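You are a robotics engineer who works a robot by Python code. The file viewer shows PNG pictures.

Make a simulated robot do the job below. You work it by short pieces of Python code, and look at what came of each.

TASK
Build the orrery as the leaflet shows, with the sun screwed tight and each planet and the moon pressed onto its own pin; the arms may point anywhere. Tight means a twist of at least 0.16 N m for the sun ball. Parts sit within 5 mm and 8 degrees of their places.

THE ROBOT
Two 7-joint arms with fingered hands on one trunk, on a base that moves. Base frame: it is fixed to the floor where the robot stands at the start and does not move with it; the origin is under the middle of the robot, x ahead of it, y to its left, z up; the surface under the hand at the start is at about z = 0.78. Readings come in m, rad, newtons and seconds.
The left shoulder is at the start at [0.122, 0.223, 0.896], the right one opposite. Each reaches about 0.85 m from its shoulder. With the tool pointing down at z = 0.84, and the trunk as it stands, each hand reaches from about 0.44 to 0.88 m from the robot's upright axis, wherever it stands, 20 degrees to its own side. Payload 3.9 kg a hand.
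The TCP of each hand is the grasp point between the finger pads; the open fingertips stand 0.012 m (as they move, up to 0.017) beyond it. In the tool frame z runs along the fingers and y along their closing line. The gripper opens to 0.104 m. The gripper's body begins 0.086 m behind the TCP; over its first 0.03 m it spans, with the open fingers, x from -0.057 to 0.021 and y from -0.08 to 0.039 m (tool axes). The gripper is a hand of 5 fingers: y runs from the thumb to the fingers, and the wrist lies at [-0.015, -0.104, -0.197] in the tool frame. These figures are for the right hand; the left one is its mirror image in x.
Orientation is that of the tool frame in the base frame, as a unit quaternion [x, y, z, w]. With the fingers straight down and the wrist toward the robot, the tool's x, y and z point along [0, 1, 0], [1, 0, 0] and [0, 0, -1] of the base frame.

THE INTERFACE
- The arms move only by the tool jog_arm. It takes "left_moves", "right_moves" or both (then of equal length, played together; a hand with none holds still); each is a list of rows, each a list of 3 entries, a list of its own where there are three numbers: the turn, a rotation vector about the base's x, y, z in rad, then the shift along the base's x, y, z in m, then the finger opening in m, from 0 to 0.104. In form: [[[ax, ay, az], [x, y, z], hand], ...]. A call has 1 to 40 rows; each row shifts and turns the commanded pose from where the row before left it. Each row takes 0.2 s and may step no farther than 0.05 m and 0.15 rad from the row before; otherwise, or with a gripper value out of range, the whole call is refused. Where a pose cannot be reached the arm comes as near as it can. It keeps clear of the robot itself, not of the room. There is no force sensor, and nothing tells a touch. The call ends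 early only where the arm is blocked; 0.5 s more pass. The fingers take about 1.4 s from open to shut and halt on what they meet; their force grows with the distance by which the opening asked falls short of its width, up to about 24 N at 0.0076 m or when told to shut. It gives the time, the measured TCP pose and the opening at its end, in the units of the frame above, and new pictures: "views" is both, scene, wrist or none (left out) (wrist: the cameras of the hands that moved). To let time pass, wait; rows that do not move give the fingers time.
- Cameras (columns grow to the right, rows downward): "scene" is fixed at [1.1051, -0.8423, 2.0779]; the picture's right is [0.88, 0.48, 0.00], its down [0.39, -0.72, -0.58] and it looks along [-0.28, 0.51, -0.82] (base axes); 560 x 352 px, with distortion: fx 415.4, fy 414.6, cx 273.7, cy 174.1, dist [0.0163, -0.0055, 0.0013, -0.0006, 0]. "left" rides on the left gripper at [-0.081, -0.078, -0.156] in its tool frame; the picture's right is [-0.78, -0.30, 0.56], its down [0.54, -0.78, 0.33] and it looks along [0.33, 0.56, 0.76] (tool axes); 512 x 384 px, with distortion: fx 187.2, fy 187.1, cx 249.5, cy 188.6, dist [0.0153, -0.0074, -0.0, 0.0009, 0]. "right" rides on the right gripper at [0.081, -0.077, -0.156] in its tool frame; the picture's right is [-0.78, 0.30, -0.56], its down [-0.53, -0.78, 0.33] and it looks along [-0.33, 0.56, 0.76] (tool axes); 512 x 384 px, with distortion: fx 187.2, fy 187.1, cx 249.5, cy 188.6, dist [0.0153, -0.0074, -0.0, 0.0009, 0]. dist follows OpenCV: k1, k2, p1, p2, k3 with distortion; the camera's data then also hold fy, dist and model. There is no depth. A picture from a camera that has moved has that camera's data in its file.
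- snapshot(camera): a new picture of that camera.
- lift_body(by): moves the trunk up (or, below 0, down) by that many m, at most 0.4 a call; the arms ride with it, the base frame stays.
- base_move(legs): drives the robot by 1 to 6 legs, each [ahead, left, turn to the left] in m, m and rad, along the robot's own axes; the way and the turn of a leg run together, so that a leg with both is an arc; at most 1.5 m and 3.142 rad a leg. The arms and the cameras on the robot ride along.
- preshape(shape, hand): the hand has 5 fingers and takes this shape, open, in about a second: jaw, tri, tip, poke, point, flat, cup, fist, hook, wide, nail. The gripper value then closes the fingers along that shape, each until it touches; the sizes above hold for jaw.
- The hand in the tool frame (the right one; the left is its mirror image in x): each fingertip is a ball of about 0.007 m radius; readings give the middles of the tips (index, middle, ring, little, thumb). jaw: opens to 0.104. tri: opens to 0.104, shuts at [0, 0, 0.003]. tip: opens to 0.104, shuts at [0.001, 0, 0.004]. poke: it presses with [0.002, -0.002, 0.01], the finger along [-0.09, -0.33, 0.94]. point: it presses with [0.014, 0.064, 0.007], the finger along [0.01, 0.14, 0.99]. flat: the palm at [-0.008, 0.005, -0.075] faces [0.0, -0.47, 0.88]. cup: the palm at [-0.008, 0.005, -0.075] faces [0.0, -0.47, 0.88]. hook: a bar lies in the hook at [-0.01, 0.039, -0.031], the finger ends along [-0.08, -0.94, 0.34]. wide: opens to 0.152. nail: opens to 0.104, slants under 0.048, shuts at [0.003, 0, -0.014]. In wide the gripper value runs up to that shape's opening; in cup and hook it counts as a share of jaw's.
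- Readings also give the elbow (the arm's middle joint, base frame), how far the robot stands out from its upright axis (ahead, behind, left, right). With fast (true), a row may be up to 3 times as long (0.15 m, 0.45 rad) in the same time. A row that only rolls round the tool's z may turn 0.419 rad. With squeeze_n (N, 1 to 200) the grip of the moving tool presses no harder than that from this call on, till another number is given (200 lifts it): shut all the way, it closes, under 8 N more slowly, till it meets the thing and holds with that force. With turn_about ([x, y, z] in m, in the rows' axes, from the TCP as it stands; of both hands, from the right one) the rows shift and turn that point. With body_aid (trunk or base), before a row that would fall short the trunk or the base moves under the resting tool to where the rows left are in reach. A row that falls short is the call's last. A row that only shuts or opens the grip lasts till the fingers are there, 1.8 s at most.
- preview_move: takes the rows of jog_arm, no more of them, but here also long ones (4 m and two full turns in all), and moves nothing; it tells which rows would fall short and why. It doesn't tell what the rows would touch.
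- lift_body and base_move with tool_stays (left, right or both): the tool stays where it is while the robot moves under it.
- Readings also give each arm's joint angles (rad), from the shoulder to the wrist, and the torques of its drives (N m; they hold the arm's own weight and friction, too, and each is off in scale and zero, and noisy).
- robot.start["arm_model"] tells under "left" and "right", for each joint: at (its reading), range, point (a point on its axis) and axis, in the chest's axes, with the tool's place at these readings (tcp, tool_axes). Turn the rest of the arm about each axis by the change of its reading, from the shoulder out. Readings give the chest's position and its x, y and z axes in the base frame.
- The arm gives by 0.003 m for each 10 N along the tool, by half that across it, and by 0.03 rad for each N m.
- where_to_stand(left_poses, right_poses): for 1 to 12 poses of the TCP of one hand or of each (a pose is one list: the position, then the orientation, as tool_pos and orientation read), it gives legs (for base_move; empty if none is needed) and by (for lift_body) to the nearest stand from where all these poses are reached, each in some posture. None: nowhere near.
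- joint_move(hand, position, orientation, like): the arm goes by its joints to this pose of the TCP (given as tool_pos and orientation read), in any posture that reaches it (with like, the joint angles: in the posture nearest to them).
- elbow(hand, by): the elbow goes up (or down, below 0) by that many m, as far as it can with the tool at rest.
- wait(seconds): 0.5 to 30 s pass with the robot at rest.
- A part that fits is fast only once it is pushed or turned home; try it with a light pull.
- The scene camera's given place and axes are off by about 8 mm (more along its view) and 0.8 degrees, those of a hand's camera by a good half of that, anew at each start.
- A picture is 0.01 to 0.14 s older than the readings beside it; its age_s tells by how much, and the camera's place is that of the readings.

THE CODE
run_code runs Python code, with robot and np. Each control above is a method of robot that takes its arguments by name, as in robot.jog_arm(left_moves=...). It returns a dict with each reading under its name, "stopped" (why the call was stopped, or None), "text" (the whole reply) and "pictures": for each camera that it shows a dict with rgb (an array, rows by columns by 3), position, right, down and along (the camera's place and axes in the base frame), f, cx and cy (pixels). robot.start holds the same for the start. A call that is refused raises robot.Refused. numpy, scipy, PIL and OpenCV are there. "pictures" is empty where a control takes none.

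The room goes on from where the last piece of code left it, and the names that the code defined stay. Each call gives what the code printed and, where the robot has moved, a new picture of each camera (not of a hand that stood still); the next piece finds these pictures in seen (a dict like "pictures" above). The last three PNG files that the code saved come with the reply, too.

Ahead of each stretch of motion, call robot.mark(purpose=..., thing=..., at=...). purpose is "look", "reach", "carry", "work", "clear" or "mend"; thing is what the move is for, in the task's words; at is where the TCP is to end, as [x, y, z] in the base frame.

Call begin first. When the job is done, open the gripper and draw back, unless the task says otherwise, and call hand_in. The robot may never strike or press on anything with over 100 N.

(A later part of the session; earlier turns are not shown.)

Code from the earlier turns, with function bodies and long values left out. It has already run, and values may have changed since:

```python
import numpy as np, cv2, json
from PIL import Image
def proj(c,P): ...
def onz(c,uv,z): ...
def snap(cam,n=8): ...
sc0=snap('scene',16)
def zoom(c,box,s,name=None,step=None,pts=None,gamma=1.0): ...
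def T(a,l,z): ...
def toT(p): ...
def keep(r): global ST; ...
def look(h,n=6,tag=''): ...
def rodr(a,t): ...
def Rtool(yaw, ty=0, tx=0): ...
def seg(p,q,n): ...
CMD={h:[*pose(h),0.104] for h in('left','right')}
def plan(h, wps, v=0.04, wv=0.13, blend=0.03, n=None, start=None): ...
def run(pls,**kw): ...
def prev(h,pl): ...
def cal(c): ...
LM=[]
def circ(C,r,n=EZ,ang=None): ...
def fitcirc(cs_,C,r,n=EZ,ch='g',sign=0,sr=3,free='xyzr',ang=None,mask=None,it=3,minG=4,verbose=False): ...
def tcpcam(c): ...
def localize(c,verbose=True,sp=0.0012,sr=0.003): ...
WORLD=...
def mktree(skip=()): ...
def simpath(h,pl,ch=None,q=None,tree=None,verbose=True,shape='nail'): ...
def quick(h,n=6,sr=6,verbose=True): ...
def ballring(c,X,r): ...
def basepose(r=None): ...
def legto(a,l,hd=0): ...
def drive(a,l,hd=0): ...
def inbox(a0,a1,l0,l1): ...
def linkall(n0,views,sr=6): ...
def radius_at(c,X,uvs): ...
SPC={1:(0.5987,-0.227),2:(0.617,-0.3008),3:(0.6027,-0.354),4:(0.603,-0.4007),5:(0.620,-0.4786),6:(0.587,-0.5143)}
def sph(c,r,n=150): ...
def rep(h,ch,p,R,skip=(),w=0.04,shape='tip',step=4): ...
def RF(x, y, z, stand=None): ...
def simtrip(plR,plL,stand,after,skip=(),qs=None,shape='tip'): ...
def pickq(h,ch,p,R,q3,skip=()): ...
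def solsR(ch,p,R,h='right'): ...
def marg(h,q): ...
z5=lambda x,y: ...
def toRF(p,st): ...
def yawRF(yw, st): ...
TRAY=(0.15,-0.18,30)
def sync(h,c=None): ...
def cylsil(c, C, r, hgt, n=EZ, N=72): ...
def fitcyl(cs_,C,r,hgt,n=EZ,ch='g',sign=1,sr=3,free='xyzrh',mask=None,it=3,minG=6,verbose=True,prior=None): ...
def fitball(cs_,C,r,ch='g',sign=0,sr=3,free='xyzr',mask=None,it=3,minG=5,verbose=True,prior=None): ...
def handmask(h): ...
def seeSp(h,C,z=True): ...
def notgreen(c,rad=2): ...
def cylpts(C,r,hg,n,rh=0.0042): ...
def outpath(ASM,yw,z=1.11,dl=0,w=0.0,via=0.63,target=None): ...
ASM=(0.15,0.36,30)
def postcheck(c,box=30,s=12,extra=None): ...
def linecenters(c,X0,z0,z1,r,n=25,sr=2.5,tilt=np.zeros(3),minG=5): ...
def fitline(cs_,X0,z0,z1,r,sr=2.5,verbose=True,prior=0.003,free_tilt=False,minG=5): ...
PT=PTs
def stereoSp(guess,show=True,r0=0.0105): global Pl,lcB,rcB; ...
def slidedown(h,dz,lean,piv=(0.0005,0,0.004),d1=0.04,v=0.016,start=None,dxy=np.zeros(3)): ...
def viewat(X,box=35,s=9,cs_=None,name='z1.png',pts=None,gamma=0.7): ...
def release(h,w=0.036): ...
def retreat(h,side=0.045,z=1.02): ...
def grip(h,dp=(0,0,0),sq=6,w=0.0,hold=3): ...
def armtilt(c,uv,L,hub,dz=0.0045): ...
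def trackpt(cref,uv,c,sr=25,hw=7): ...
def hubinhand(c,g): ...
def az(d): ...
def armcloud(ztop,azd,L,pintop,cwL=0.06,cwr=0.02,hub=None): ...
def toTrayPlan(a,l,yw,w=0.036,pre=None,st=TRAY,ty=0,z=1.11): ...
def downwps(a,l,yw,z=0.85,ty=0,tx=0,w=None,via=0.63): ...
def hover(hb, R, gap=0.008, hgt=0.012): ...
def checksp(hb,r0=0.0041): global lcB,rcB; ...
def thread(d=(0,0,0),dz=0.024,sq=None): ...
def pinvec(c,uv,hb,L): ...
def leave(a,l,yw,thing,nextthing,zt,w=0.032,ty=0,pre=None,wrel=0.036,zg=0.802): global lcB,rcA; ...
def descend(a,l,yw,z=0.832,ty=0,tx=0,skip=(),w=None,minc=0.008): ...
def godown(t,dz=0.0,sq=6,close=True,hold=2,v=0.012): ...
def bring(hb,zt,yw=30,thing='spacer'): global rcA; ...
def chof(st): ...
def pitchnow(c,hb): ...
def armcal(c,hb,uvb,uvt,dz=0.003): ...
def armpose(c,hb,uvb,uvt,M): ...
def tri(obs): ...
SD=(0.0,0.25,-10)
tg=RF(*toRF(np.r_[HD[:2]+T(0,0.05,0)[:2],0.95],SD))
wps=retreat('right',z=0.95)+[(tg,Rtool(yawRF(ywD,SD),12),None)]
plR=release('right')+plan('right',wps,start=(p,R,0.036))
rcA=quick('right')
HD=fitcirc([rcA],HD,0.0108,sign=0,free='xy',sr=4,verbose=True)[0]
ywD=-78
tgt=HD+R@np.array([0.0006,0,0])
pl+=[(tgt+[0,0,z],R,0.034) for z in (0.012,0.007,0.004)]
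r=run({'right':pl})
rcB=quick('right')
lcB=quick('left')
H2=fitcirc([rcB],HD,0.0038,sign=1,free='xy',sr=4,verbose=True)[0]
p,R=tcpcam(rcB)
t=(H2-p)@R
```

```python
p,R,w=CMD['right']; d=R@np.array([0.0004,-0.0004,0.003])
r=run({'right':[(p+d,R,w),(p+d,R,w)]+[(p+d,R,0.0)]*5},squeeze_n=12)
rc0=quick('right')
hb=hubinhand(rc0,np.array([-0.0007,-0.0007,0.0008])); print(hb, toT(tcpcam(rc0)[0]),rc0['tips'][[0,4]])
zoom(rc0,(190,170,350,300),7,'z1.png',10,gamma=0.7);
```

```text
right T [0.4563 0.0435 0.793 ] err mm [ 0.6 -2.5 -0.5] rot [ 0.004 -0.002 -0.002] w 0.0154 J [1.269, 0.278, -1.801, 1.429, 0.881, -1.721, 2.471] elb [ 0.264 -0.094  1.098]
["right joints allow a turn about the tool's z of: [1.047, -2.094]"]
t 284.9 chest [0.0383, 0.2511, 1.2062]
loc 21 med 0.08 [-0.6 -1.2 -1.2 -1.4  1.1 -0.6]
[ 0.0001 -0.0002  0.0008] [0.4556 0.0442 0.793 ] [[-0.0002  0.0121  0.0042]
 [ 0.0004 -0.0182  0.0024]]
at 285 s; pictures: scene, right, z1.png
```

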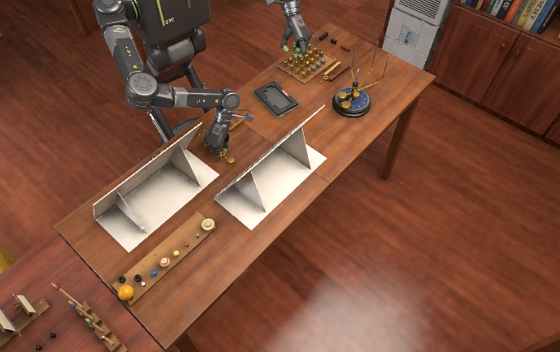

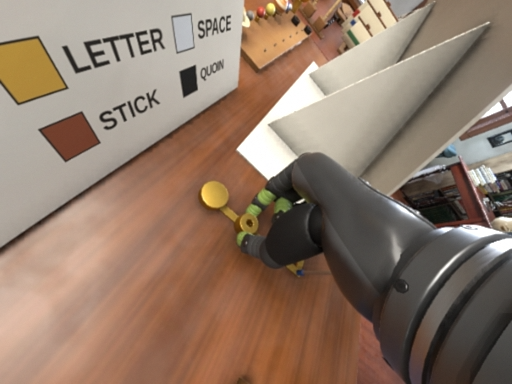

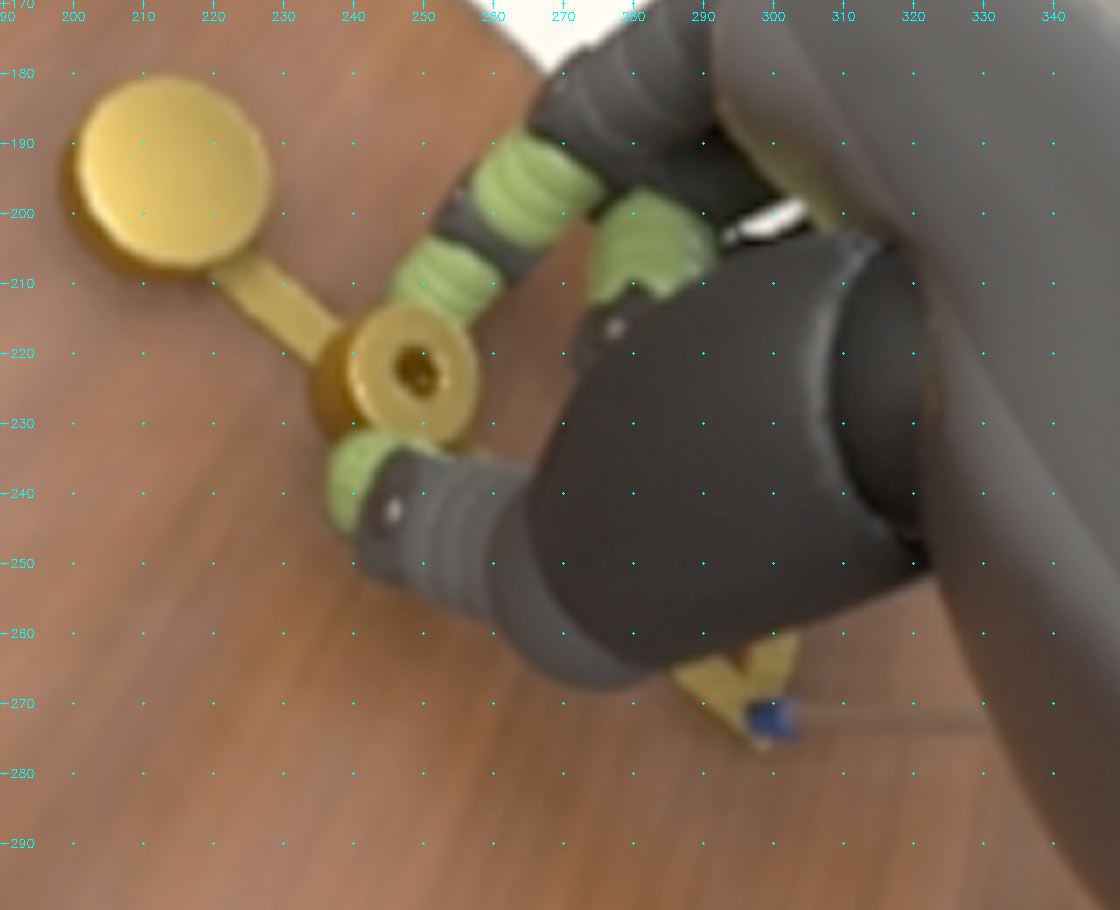

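```python
robot.mark(purpose='carry',thing='Earth arm',at=[float(x) for x in np.r_[PT[:2],0.912]])
p,R,w=CMD['right']
r=run({'right':[(p+T(0,z*0.2,z),R,0.0) for z in (0.005,0.02,0.04)]})
c=quick('right'); hb1=hubinhand(c,hb); print(hb1,c['tips'][[0,4]])
zoom(c,(190,170,350,300),7,'z1.png',10,gamma=0.7)
WORLD.pop('D'); WORLD.pop('Dp'); OT=mktree(); ywP=-38
tg=RF(*toRF(PT+[0,0,0.06],ASM)); print(toT(tg),yawRF(ywP,ASM))
wps=[(T(0.465,0.09,0.93),None,None),(tg,Rtool(yawRF(ywP,ASM),4),None)]
plR=plan('right',wps)
o=simtrip(plR,None,ASM,{'right':[(PT+[0,0,0.02],Rtool(ywP,0),None),(PT-[0,0,0.063],Rtool(ywP,10),None)]},skip=('post',)); prev('right',plR)
```

```text
right T [0.456  0.0509 0.8338] err mm [ 0.3 -3.2  0.3] rot [ 0.004 -0.002 -0.002] w 0.0149 J [1.321, 0.29, -1.751, 1.503, 0.922, -1.808, 2.468] elb [ 0.268 -0.1    1.117]
["right joints allow a turn about the tool's z of: [0.873, -2.094]"]
t 286.0 chest [0.0384, 0.251, 1.2062]
loc 35 med 0.06 [-1.3 -0.8 -1.8 -0.9  0.   0.2]
[ 0.0001 -0.0002  0.0008] [[ 0.0001  0.0136  0.0039]
 [-0.0001 -0.0166  0.0032]]
[0.5538 0.1072 1.0349] -77.93397382085067
sim right 8 err 0.0000 lim 0.04(j6) curl:49 body:48 [ 1.65  0.04 -1.58  1.12  1.06 -1.94  2.18] [ 0.301 -0.022  1.224]
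drive right tips:42 curl:63 body:85 tcp [0.666 0.603 1.035]
drive left  tcp [0.47  0.779 1.099]
sim right 5 err 0.0000 lim 0.08(j6) wrist:75 tips:18 curl:51 thenar:52 body:61 roll:52 [ 1.45  0.07 -1.68  1.19  0.91 -1.74  2.38] [0.558 0.33  1.156]
every row is in reach
at 286 s; pictures: scene, right, z1.png
```

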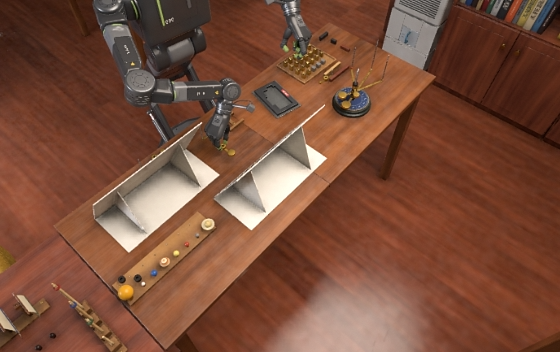

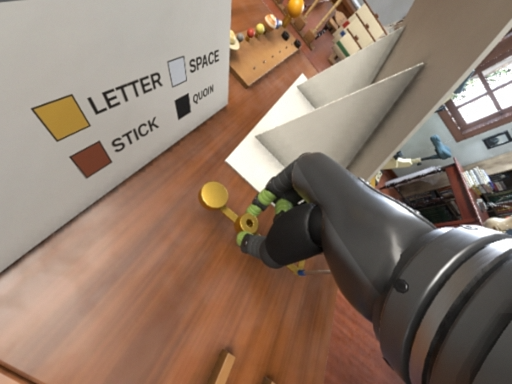

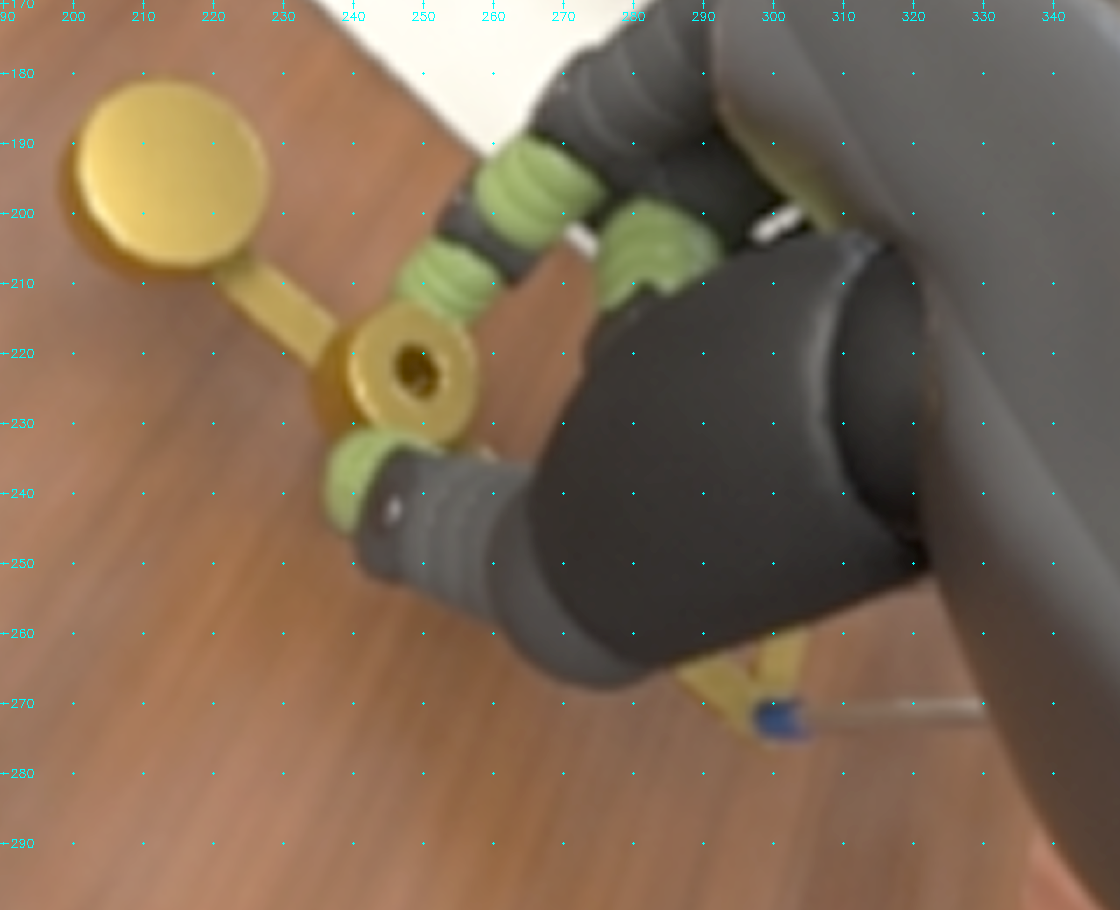

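```python
def heldclear(pts_tool,pose_,stand,tree=None,n=25):
    leg=legto(*stand); p0,h0=basepose(); p,R=pose_; P=p+pts_tool@R.T; m=9
    for s in np.linspace(0,1,n):
        t=leg[2]*s; v=np.array(leg[:2])*s
        if abs(t)>1e-4: v=np.array([[np.sin(t),-(1-np.cos(t))],[1-np.cos(t),np.sin(t)]])/t@v
        Rz=rodr([0,0,1],t); Q=p0+rodr([0,0,1],h0)@np.r_[v,0]+(P-p0)@Rz.T
        m=min(m,(tree or OT).query(Q)[0].min())
    return m
ptsD=np.array([[0.056,0.012,0.006],[0.044,0.024,0.006],[0.044,-0.004,0.006],[-0.084,-0.018,0.008],[-0.09,0.008,0.008],[-0.084,-0.018,-0.08],[-0.09,0.008,-0.08]])
for back in (0.0,0.04,0.06):
    rf=toRF(PT+[0,0,0.06],ASM)-[back,0,0]; tg=RF(*rf)
    wps=[(T(0.465,0.09,0.93),None,None),(tg,Rtool(yawRF(ywP,ASM),5),None)]
    plR=plan('right',wps)
    o=simtrip(plR,None,ASM,{'right':[(PT+[0,0,0.02],Rtool(ywP,2),None)]},skip=('post',)); print(back,heldclear(ptsD,plR[-1][:2],ASM), min(OT.query(p+ptsD@R.T)[0].min() for p,R,w in plR))
prev('right',plR)
```

```text
sim right 8 err 0.0000 lim 0.04(j6) curl:49 body:48 [ 1.64  0.05 -1.58  1.14  1.05 -1.93  2.2 ] [ 0.301 -0.025  1.224]
drive right tips:43 curl:64 body:86 tcp [0.666 0.603 1.035]
drive left  tcp [0.47  0.779 1.099]
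sim right 2 err 0.0000 lim 0.09(j6) tips:75 [ 1.58  0.02 -1.61  1.07  1.04 -1.9   2.17] [0.552 0.348 1.203]
0.0 0.02240090736825237 0.06742221185482128
sim right 8 err 0.0000 lim 0.00(j6) curl:48 body:47 [ 1.64  0.11 -1.57  1.35  1.1  -2.01  2.33] [ 0.297 -0.045  1.223]
drive right tips:74 curl:94 tcp [0.631 0.583 1.035]
drive left  tcp [0.47  0.779 1.099]
sim right 2 err 0.0000 lim 0.06(j6) tips:75 [ 1.59  0.02 -1.63  1.07  1.06 -1.89  2.18] [0.552 0.348 1.206]
0.04 0.05412371757267744 0.06700541667421345
sim right 7 err 0.0001 lim 0.00(j6) curl:49 body:48 [ 1.68  0.13 -1.61  1.44  1.18 -2.01  2.42] [ 0.294 -0.052  1.234]
drive right tips:83 tcp [0.614 0.573 1.035]
drive left  tcp [0.47  0.779 1.099]
sim right 2 err 0.0001 lim 0.07(j6) tips:75 [ 1.62  0.02 -1.68  1.07  1.11 -1.86  2.19] [0.552 0.349 1.214]
0.06 0.05790777242446922 0.06764163125854612
every row is in reach
at 286 s; pictures: scene
```

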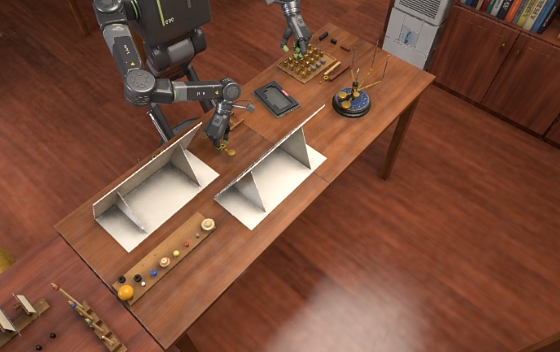

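```python
tg=RF(*(toRF(PT+[0,0,0.055],ASM)-[0.04,0,0]))
plR=plan('right',[(T(0.465,0.09,0.93),None,None),(tg,Rtool(yawRF(ywP,ASM),3),None)])
prev('right',plR)
r=run({'right':plR})
c=look('right'); hb1=hubinhand(c,hb); print(hb1)
if r['right_width']>0.009 and np.linalg.norm(hb1-hb)<0.001 and not r['stopped']:
    r=drive(*ASM)
    rcA=quick('right'); sync('right',rcA); hb=hubinhand(rcA,hb); print(hb)
    lcB=quick('left')
    zoom(rcA,(190,170,350,300),7,'z1.png',10,gamma=0.7)
    zoom(lcB,(380,100,512,260),6,'z2.png',10,gamma=0.7)
```

```text
every row is in reach
right T [0.5145 0.1115 1.0307] err mm [ 0.1 -2.6  0.8] rot [ 0.001  0.    -0.003] w 0.0149 J [1.761, 0.091, -1.768, 1.323, 1.304, -1.876, 2.365] elb [ 0.296 -0.043  1.264]
["right joints allow a turn about the tool's z of: [1.222, -4.014]"]
t 287.9 chest [0.0384, 0.2509, 1.212]
[ 0.0003 -0.0001  0.0008]
leg [0.168 0.082 0.697] now [0.1498 0.3545 0.    ] hd 29.7 None
left [0.471  0.7762 1.0987] err [2.1 1.1 1.9] [ 0.001 -0.005  0.002] 0.03
right [0.6287 0.5785 1.0319] err [-3.6  3.7  2. ] [0.003 0.    0.001] 0.0148
t 290.3 chest [0.2042, 0.3047, 1.2113]
loc 46 med 0.09 [-1.8 -1.9 -0.9  4.   0.3 -2.4]
[ 0.0008 -0.0002  0.0008]
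loc 72 med 0.08 [ 0.8  0.2  0.6  2.4 -0.5 -1.5]
at 290 s; pictures: scene, right, left, z1.png, z2.png
```

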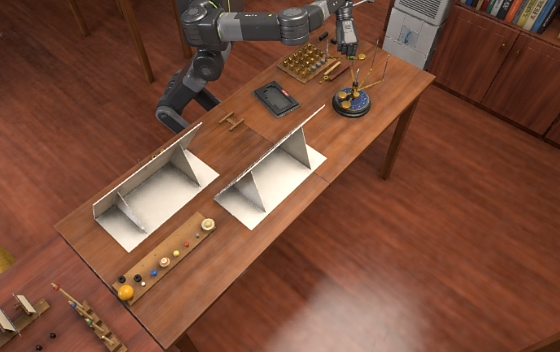

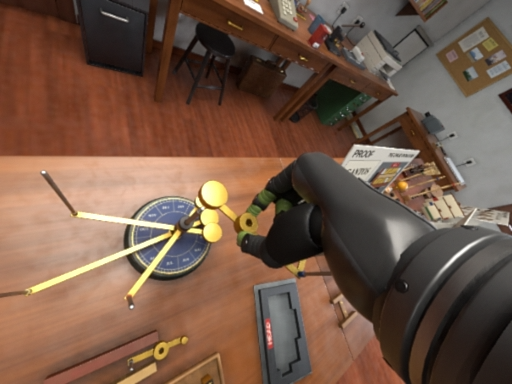

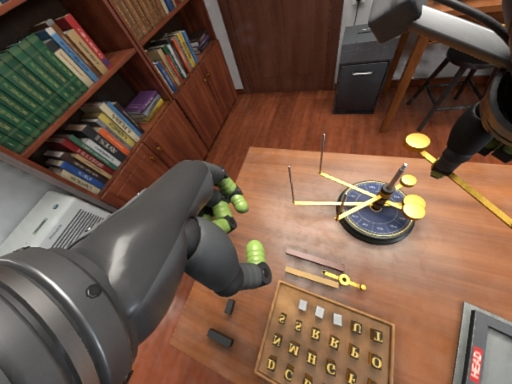

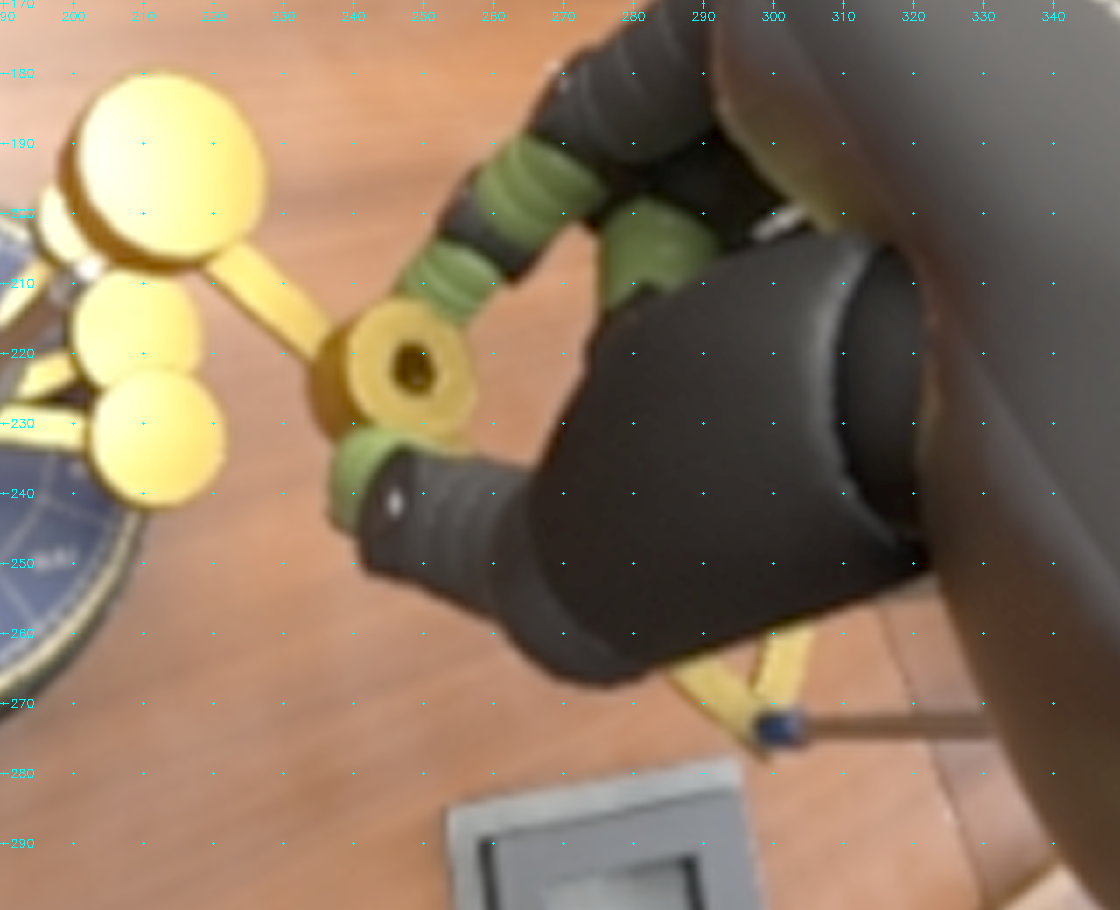

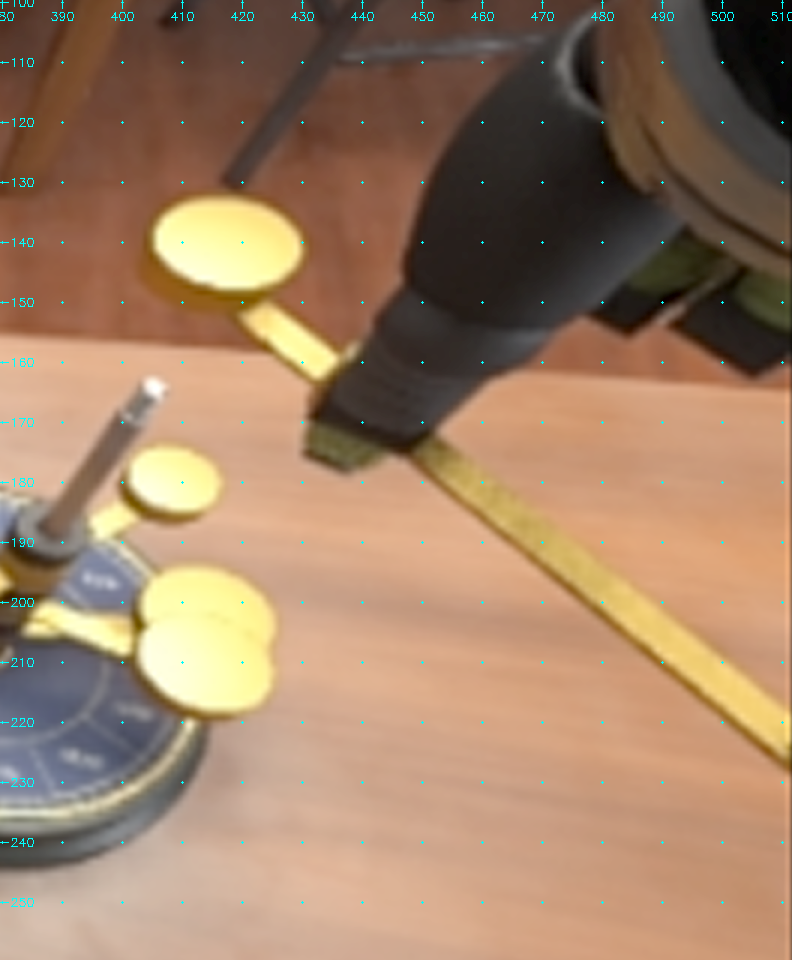

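```python
Rn=Rtool(ywP,1.5)
tgt=hover(hb,Rn,0.007)
pl=plan('right',[(tgt+[0,0,0.012],Rn,None),(tgt,None,None)],v=0.025,blend=0.01)
r=run({'right':pl},squeeze_n=8)
hb,H=checksp(hb,0.0038)
zoom(rcB,(190,170,350,300),7,'z2.png',10,gamma=0.7);
```

```text
right T [0.666  0.602  0.9948] err mm [ 0.4 -0.4  0.1] rot [ 0.002  0.004 -0.006] w 0.0154 J [1.679, 0.002, -1.801, 1.058, 1.241, -1.789, 2.213] elb [0.549 0.348 1.235]
["right joints allow a turn about the tool's z of: [0.524, -3.316]"]
t 291.4 chest [0.205, 0.3062, 1.2108]
loc 48 med 0.10 [-6.5 -0.4 -1.9  3.6 15.4 -2.1]
loc 69 med 0.08 [-0.3  0.2  1.2 -0.5 -0.2 -2.5]
in hand [ 0.0011 -0.0008  0.0008] hole-tip [-0.0004  0.003   0.0176] cmd-cam [ 0.0002 -0.0024  0.0014]
at 291 s; pictures: scene, right, z1.png, z2.png
```

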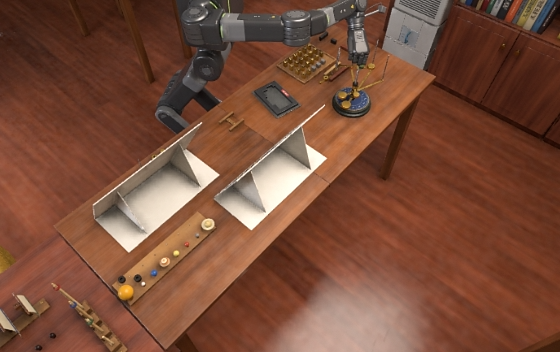

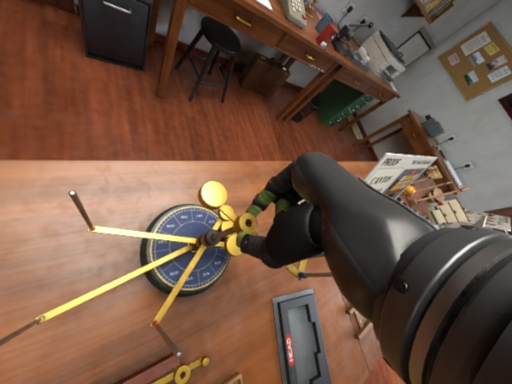

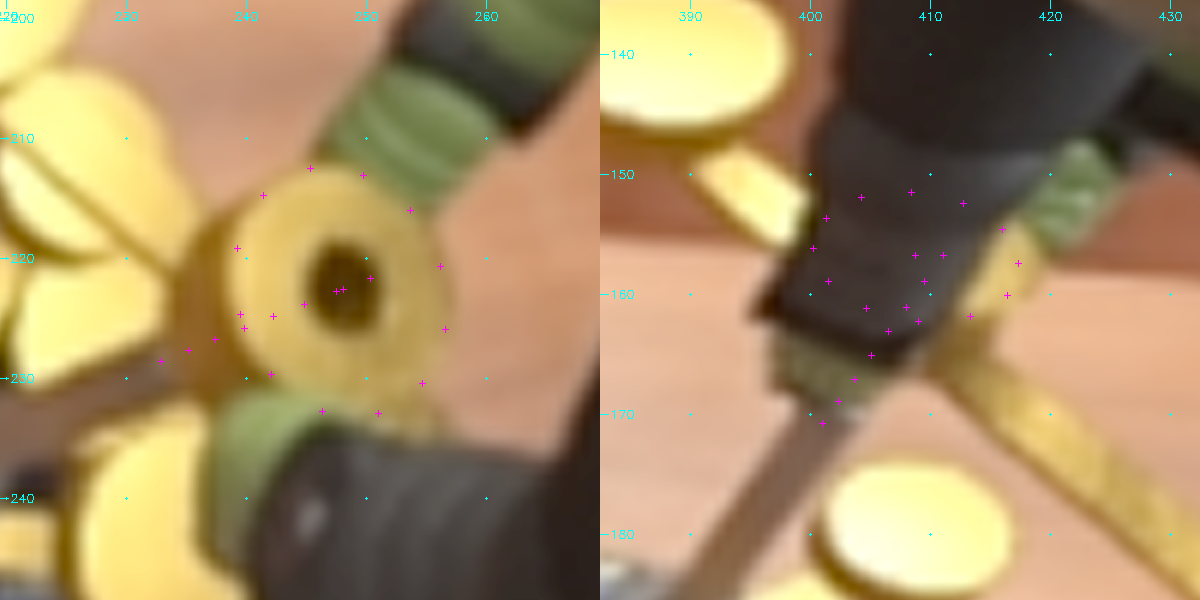

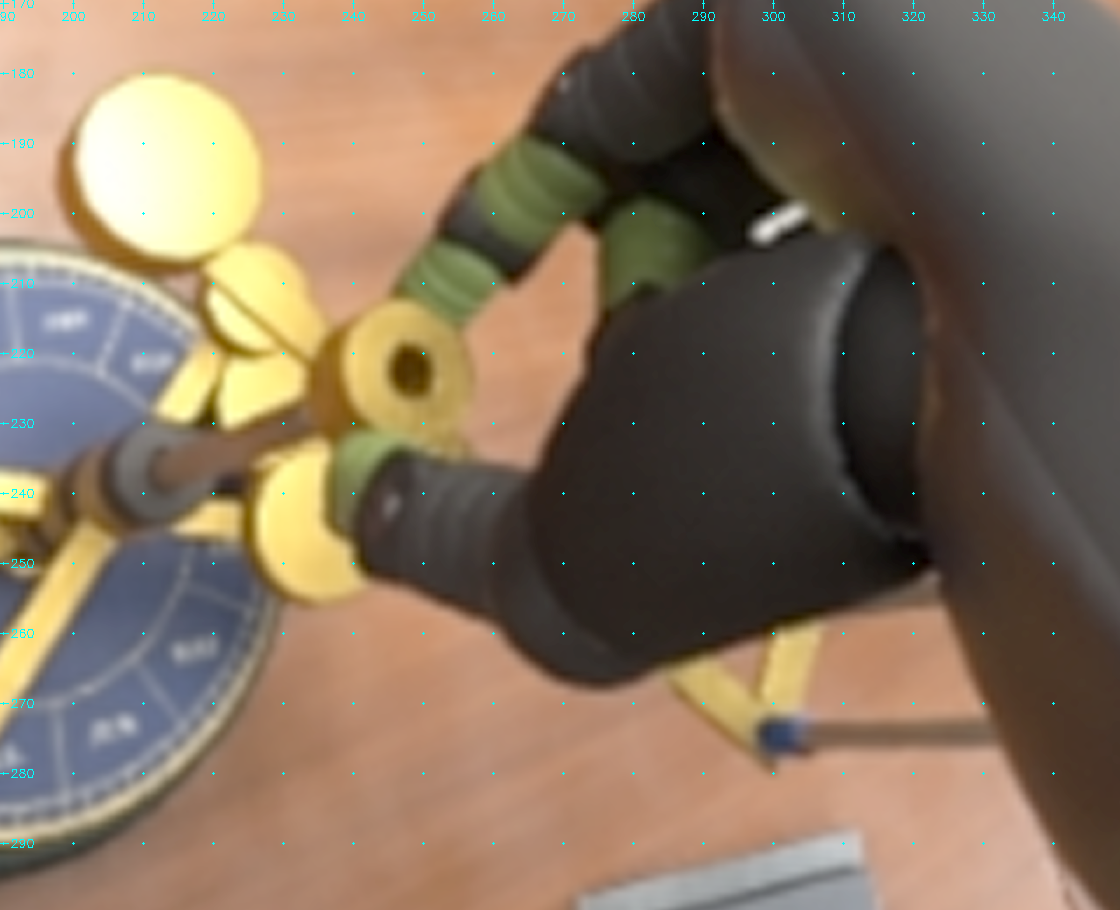

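```python
from collections import Counter
def resby(c):
    out={}
    for L in LM:
        if L['on'] and c['id'] in L['obs'] and len(L['obs'])>2: out.setdefault(L['pl'],[]).append(proj(cal(c),L['X'])-L['obs'][c['id']])
    for k,v in out.items(): print(c['id'],k,len(v),np.round(np.median(v,0),2))
resby(rcB); resby(rcA); resby(lcB)
# chase: compare first and latest scene pictures
sc=snap('scene',8)
a=zoom(sc0,(240,65,320,130),8); b=zoom(sc,(240,65,320,130),8); Image.fromarray(np.hstack([a,b])).save('z1.png')
for L in LM:
    if L['pl']=='chase': L['on']=False
for c in (rcB,lcB): c['dv']=np.zeros(6); localize(c); resby(c)
p,R=tcpcam(rcB); H=p+R@hb; print(toT(H-PT))
viewat(PT+[0,0,0.0],35,9,pts=np.r_[seg(np.r_[PT[:2],H[2]],PT-[0,0,0.07],12),circ(H,0.0107)[0][::6],[H]],name='z2.png')
```

```text
155 chase 14 [0.03 0.11]
155 dial2 34 [0.   0.01]
153 proof 3 [0.09 0.6 ]
153 chase 11 [ 0.28 -0.03]
153 dial2 33 [-0.04 -0.  ]
156 chase 9 [ 0.01 -0.02]
156 type 40 [-0.01  0.01]
156 dial2 20 [0.02 0.01]
loc 34 med 0.09 [-1.2 -1.4 -0.5 -0.1  0.7  0.9]
155 dial2 34 [0.02 0.02]
loc 60 med 0.07 [ 0.2  0.3  0.9 -0.  -1.3 -1.9]
156 type 40 [-0.    0.01]
156 dial2 20 [ 0.03 -0.01]
[-0.0004  0.0003  0.018 ]
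at 291 s; pictures: z1.png, z2.png
```

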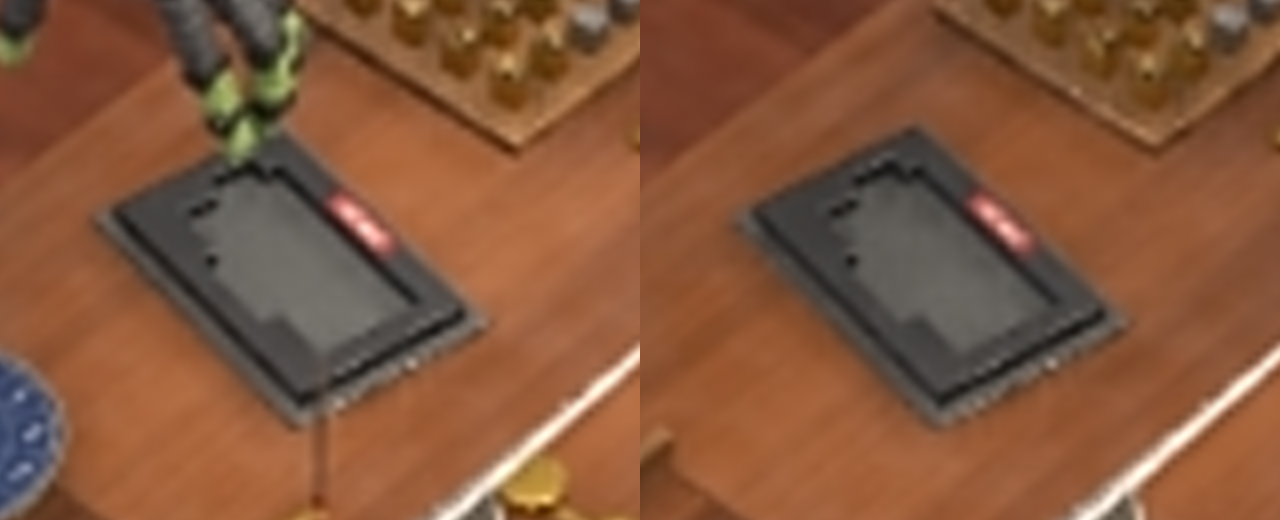

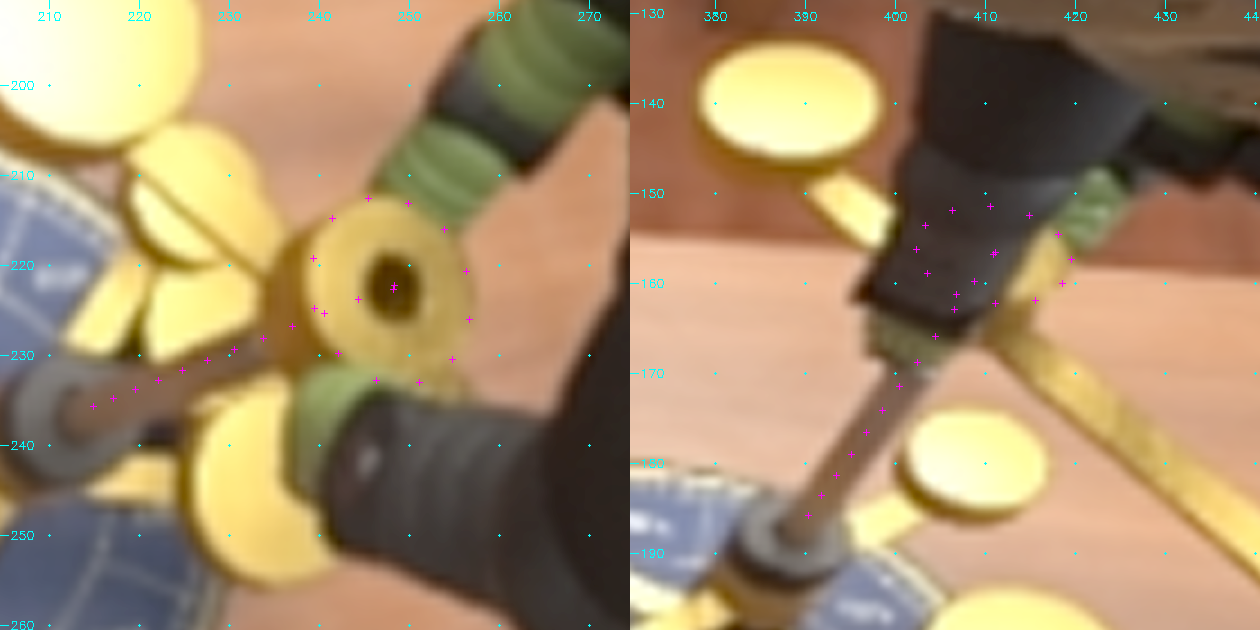

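```python
r=thread(T(0.0001,-0.0004,0),0.022)
hb2,H=checksp(hb,0.0038)
zoom(rcB,(190,170,350,300),7,'z2.png',10,gamma=0.7);
```

```text
right T [0.6665 0.6018 0.9738] err mm [ 0.8 -0.2  1.1] rot [ 0.004  0.004 -0.006] w 0.0154 J [1.641, -0.002, -1.812, 1.047, 1.216, -1.763, 2.224] elb [0.544 0.35  1.223]
["right joints allow a turn about the tool's z of: [0.524, -3.316]"]
t 293.0 chest [0.2045, 0.3063, 1.2108]
loc 30 med 0.05 [-0.2 -0.6 -0.7 -1.   0.2 -0.3]
loc 62 med 0.09 [ 0.1  0.5  0.3  0.3 -1.3 -2.1]
in hand [ 0.0007 -0.0007  0.0008] hole-tip [ 0.0008 -0.0002 -0.0023] cmd-cam [-0.0011  0.     -0.0007]
at 293 s; pictures: scene, right, z1.png, z2.png
```

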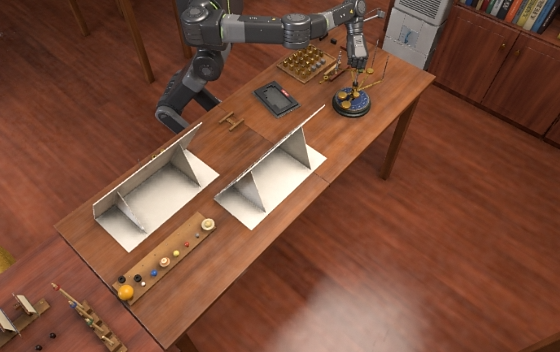

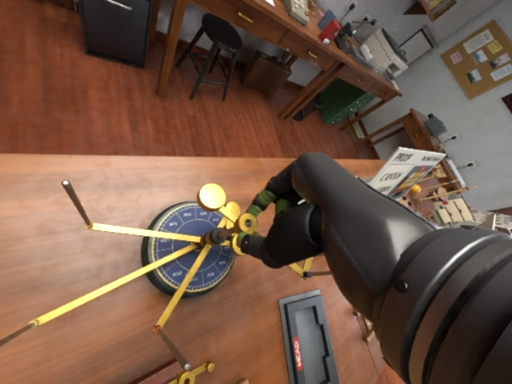

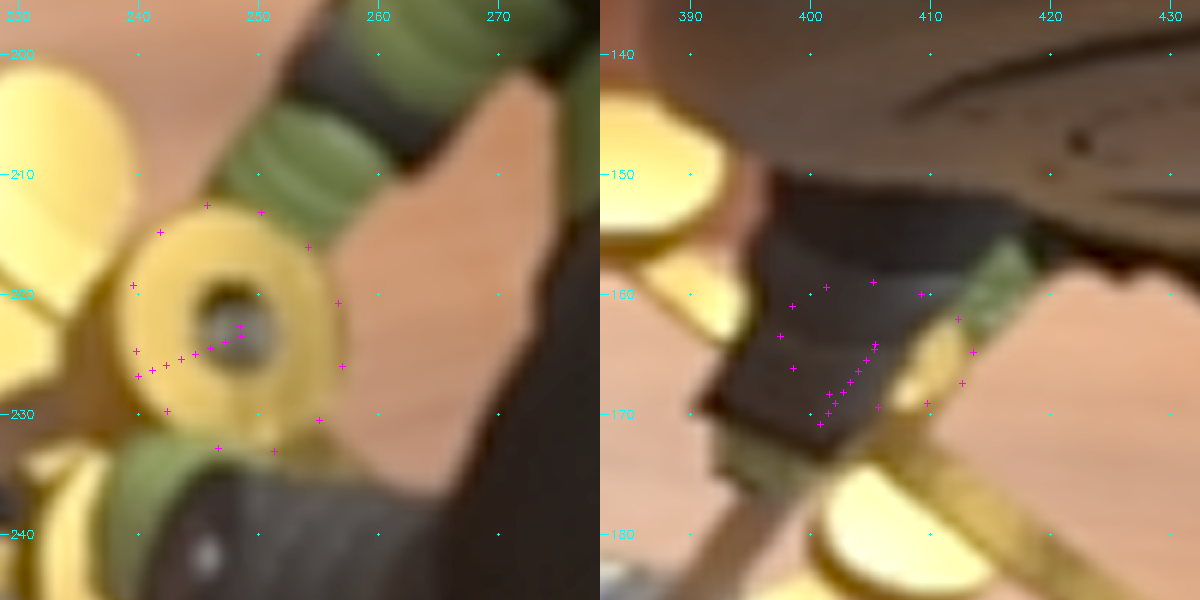

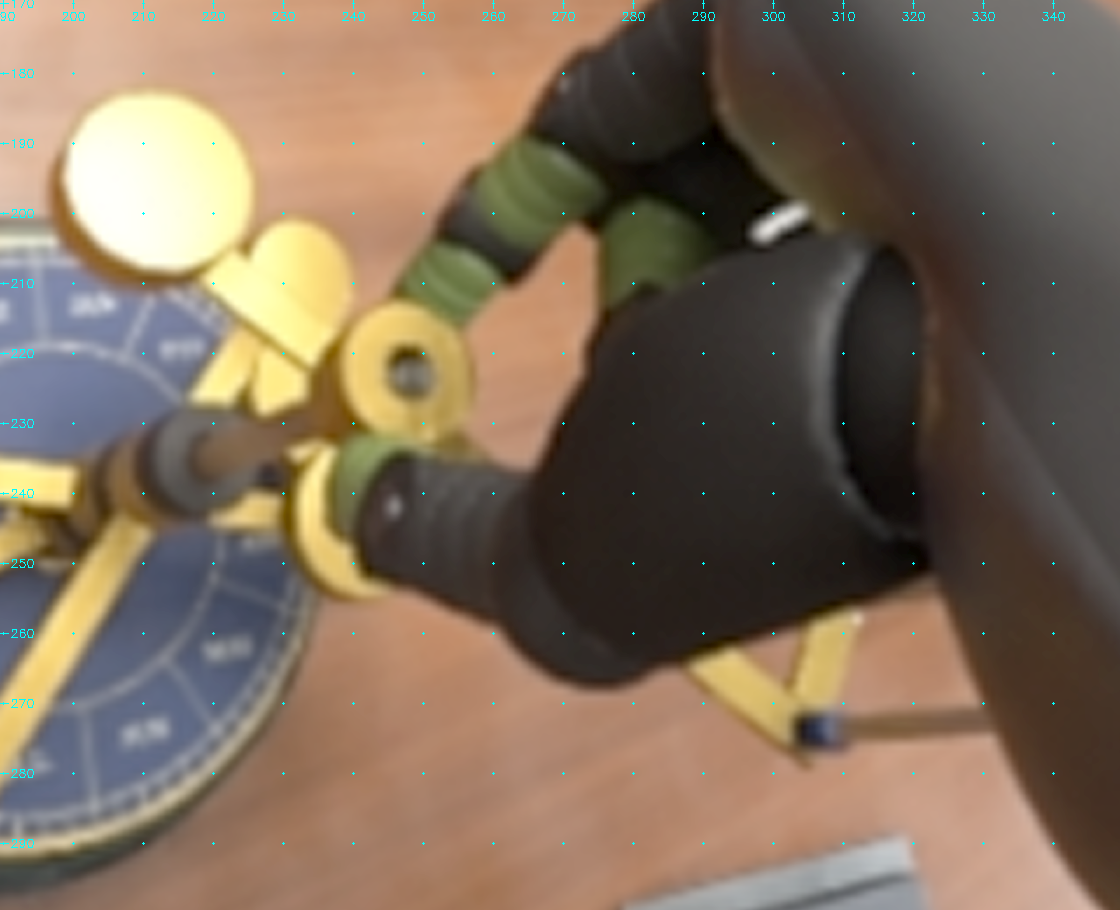

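```python
pl=slidedown('right',0.0612,8.5,piv=(0.0007,0,0.004),d1=0.028,v=0.014)
simpath('right',pl,tree=mktree(('post','base')),shape='tip')
r=run({'right':pl},squeeze_n=5)
rcB=quick('right'); lcB=quick('left')
o=fitcirc([rcB],np.r_[PT[:2],0.912],0.0108,sign=-1,free='z',sr=3,verbose=True)
viewat(np.r_[PT[:2],0.905],30,10,pts=circ(o[0],0.0107)[0][::6])
Image.fromarray(lcB['rgb']).save('z2.png')
```

```text
sim right 8 err 0.0002 lim 0.27(j6) wrist:75 tips:19 curl:51 thenar:60 body:61 roll:53 [ 1.54  0.05 -1.87  1.17  1.08 -1.62  2.44] [0.553 0.337 1.191]
right T [0.6668 0.6013 0.9133] err mm [ 1.4 -0.3  2. ] rot [ 0.001  0.005 -0.001] w 0.0152 J [1.543, 0.047, -1.871, 1.171, 1.084, -1.628, 2.435] elb [0.558 0.337 1.194]
["right joints allow a turn about the tool's z of: [0.873, -2.094]"]
t 294.8 chest [0.2043, 0.3056, 1.2137]
loc 7 med 0.05 [ 0.5 -0.9 -1.4  0.9  0.2  0.1]
loc 62 med 0.08 [ 0.2 -0.2  0.9 -1.1 -1.1 -2. ]
circ [0.6659 0.6032 0.9128] r 0.0108 tilt [0. 0.] n [54] med 0.50
at 295 s; pictures: scene, right, z1.png, z2.png
```

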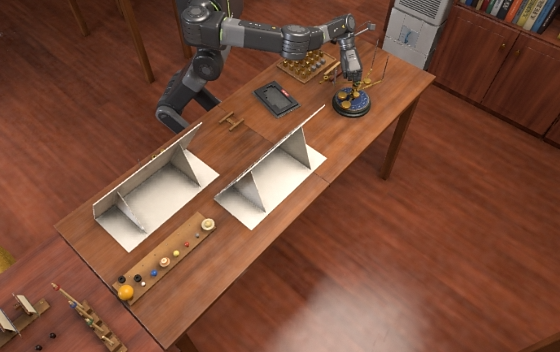

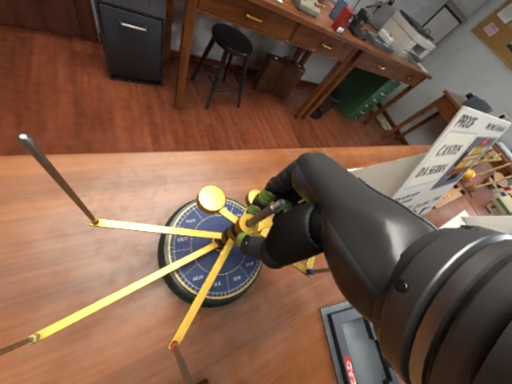

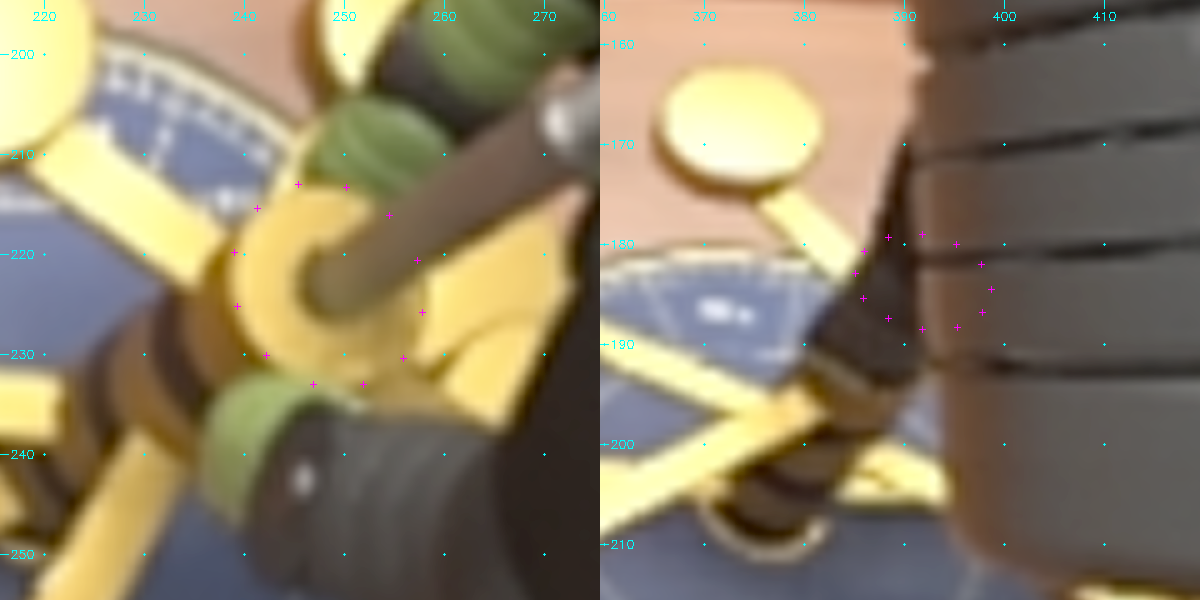

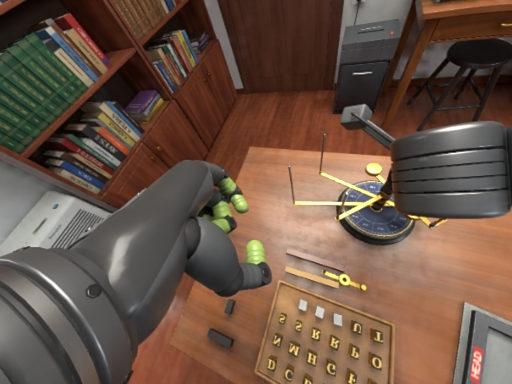

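```python
X=onz(rcB,(310,272),0.909); d=toT(X-PT); azD=np.degrees(np.arctan2(d[1],d[0])); print(np.hypot(*d[:2]),azD)
WORLD['D']=np.vstack([armcloud(0.912,azD,0.085,0.991,0.044,0.013),armcloud(0.912,azD+17,0.089,0.991,0.0,0.001)[30:70]]); OT=mktree()
p,R,w=CMD['right']
pre=[(p+[0,0,0.06],None,None),(p+[0,0,0.125],None,None)]
for yw,ty in ((45,0),(55,0),(65,0),(55,-8),(120,0),(135,0)):
    print(yw,ty)
    wps=toTrayPlan(*SPC[5],yw,w=0.031,ty=ty,pre=pre)
    plR=release('right')+plan('right',wps,start=(p,R,0.036))
    o=simtrip(plR,None,TRAY,{'right':downwps(*SPC[5],yw,0.802,ty=ty)},skip=('sp5',))
```

```text
0.08498595381141616 -139.02266012607208
45 0
sim right 21 err 0.0001 lim 0.10(j6) wrist:75 tips:5 curl:7 thenar:28 body:10 roll:41 [ 2.14  2.   -1.59  2.01  1.72 -1.48 -0.21] [ 0.335 -0.145  1.152]
drive right  tcp [ 0.635 -0.479  1.11 ]
drive left  tcp [0.467 0.244 1.099]
sim right 10 err 0.0000 lim 0.03(j3) tips:1 curl:-1 thenar:37 body:27 roll:61 cam:16 [ 2.19  2.18 -2.54  1.86  1.43 -0.67 -0.53] [ 0.292 -0.67   1.1  ]
55 0
sim right 23 err 0.0001 lim 0.10(j6) wrist:75 tips:5 curl:7 thenar:28 body:10 roll:41 [ 2.13  1.97 -1.6   1.94  1.82 -1.51 -0.41] [ 0.343 -0.144  1.157]
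drive right  tcp [ 0.635 -0.479  1.11 ]
drive left  tcp [0.467 0.244 1.099]
sim right 10 err 0.0000 lim 0.02(j3) tips:4 curl:3 thenar:31 body:31 roll:57 cam:32 [ 2.19  2.13 -2.55  1.79  1.64 -0.72 -0.83] [ 0.307 -0.671  1.107]
65 0
sim right 24 err 0.0001 lim 0.10(j6) wrist:75 tips:5 curl:7 thenar:28 body:10 roll:41 [ 2.12  1.94 -1.61  1.87  1.91 -1.55 -0.59] [ 0.353 -0.143  1.163]
drive right  tcp [ 0.635 -0.479  1.11 ]
drive left  tcp [0.467 0.244 1.099]
sim right 10 err 0.0002 lim 0.00(j3) tips:6 curl:10 thenar:25 body:34 roll:53 cam:51 [ 2.14  2.02 -2.57  1.73  1.87 -0.73 -1.1 ] [ 0.333 -0.674  1.13 ]
55 -8
sim right 23 err 0.0001 lim 0.10(j6) wrist:75 tips:5 curl:7 thenar:28 body:10 roll:41 [ 2.16  2.01 -1.59  2.04  1.71 -1.48 -0.41] [ 0.334 -0.144  1.148]
drive right  tcp [ 0.635 -0.479  1.11 ]
drive left  tcp [0.467 0.244 1.099]
sim right 10 err 0.0000 lim 0.03(j3) wrist:76 tips:4 curl:9 thenar:38 body:37 roll:65 cam:12 [ 2.2   2.21 -2.54  1.89  1.39 -0.68 -0.73] [ 0.283 -0.668  1.092]
120 0
sim right 31 err 0.0001 lim 0.09(j6) wrist:75 tips:5 curl:7 thenar:28 body:10 roll:41 [ 2.05  1.67 -1.69  1.54  2.2  -1.92 -1.46] [ 0.425 -0.118  1.207]
drive right  tcp [ 0.635 -0.479  1.11 ]
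drive left  tcp [0.467 0.244 1.099]
sim right 10 err 0.0000 lim 0.12(j6) tips:-6 curl:24 thenar:4 body:43 roll:48 [ 1.62  1.5  -2.36  1.41  2.47 -1.08 -2.17] [ 0.469 -0.625  1.202]
135 0
sim right 33 err 0.0003 lim 0.00(j6) wrist:75 tips:5 curl:7 thenar:28 body:10 roll:41 [ 1.02  1.61 -0.73  1.49  2.24 -2.01 -1.7 ] [ 0.442 -0.109  1.226]
drive right  tcp [ 0.635 -0.479  1.11 ]
drive left  tcp [0.467 0.244 1.099]
sim right 10 err 0.0000 lim 0.05(j6) tips:-4 curl:23 thenar:6 body:44 roll:52 [ 0.63  1.45 -1.22  1.36  2.22 -1.29 -2.22] [ 0.468 -0.622  1.171]
at 295 s; pictures: none, as the robot has not moved
```

```python
for st in ((0.13,-0.21,25),(0.12,-0.20,15),(0.13,-0.2,30)):
    yw=68
    wps=toTrayPlan(*SPC[5],yw,w=0.031,pre=pre,st=st)
    plR=release('right')+plan('right',wps,start=(p,R,0.036)); print(st,toT(wps[-1][0]))
    o=simtrip(plR,None,st,{'right':downwps(*SPC[5],yw,0.802)},skip=('sp5',))
```

```text
(0.13, -0.21, 25) [0.6749 0.1278 1.11  ]
sim right 25 err 0.0000 lim 0.13(j6) wrist:75 tips:5 curl:7 thenar:28 body:10 roll:41 [ 2.05  1.71 -1.68  1.79  1.97 -1.4  -0.62] [ 0.415 -0.123  1.201]
drive right tips:83 curl:96 tcp [ 0.635 -0.479  1.11 ]
drive left  tcp [0.482 0.184 1.099]
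sim right 10 err 0.0001 lim 0.14(j3) tips:7 curl:12 thenar:23 body:34 roll:52 cam:57 [ 1.71  1.54 -2.43  1.66  2.41 -0.44 -1.36] [ 0.397 -0.688  1.202]
(0.12, -0.2, 15) [0.7185 0.2152 1.11  ]
sim right 25 err 0.0000 lim 0.15(j6) wrist:75 tips:5 curl:7 thenar:28 body:10 roll:41 [ 1.92  1.41 -1.66  1.62  2.06 -1.31 -0.71] [ 0.489 -0.073  1.236]
drive right tips:71 curl:88 tcp [ 0.635 -0.479  1.11 ]
drive left  tcp [0.535 0.127 1.099]
sim right 10 err 0.0000 lim 0.53(j5) tips:7 curl:12 thenar:23 body:34 roll:52 cam:57 [ 1.31  1.29 -1.93  1.5   2.33 -0.56 -1.3 ] [ 0.371 -0.68   1.178]
(0.13, -0.2, 30) [0.6531 0.0728 1.11  ]
sim right 24 err 0.0001 lim 0.12(j6) wrist:75 tips:5 curl:7 thenar:28 body:10 roll:41 [ 2.1   1.85 -1.64  1.82  1.93 -1.5  -0.62] [ 0.376 -0.138  1.177]
drive right tips:94 tcp [ 0.635 -0.479  1.11 ]
drive left  tcp [0.447 0.224 1.099]
sim right 10 err 0.0001 lim 0.00(j3) tips:7 curl:12 thenar:23 body:34 roll:52 cam:57 [ 1.95  1.78 -2.57  1.68  2.19 -0.55 -1.26] [ 0.374 -0.685  1.179]
at 295 s; pictures: none, as the robot has not moved
```

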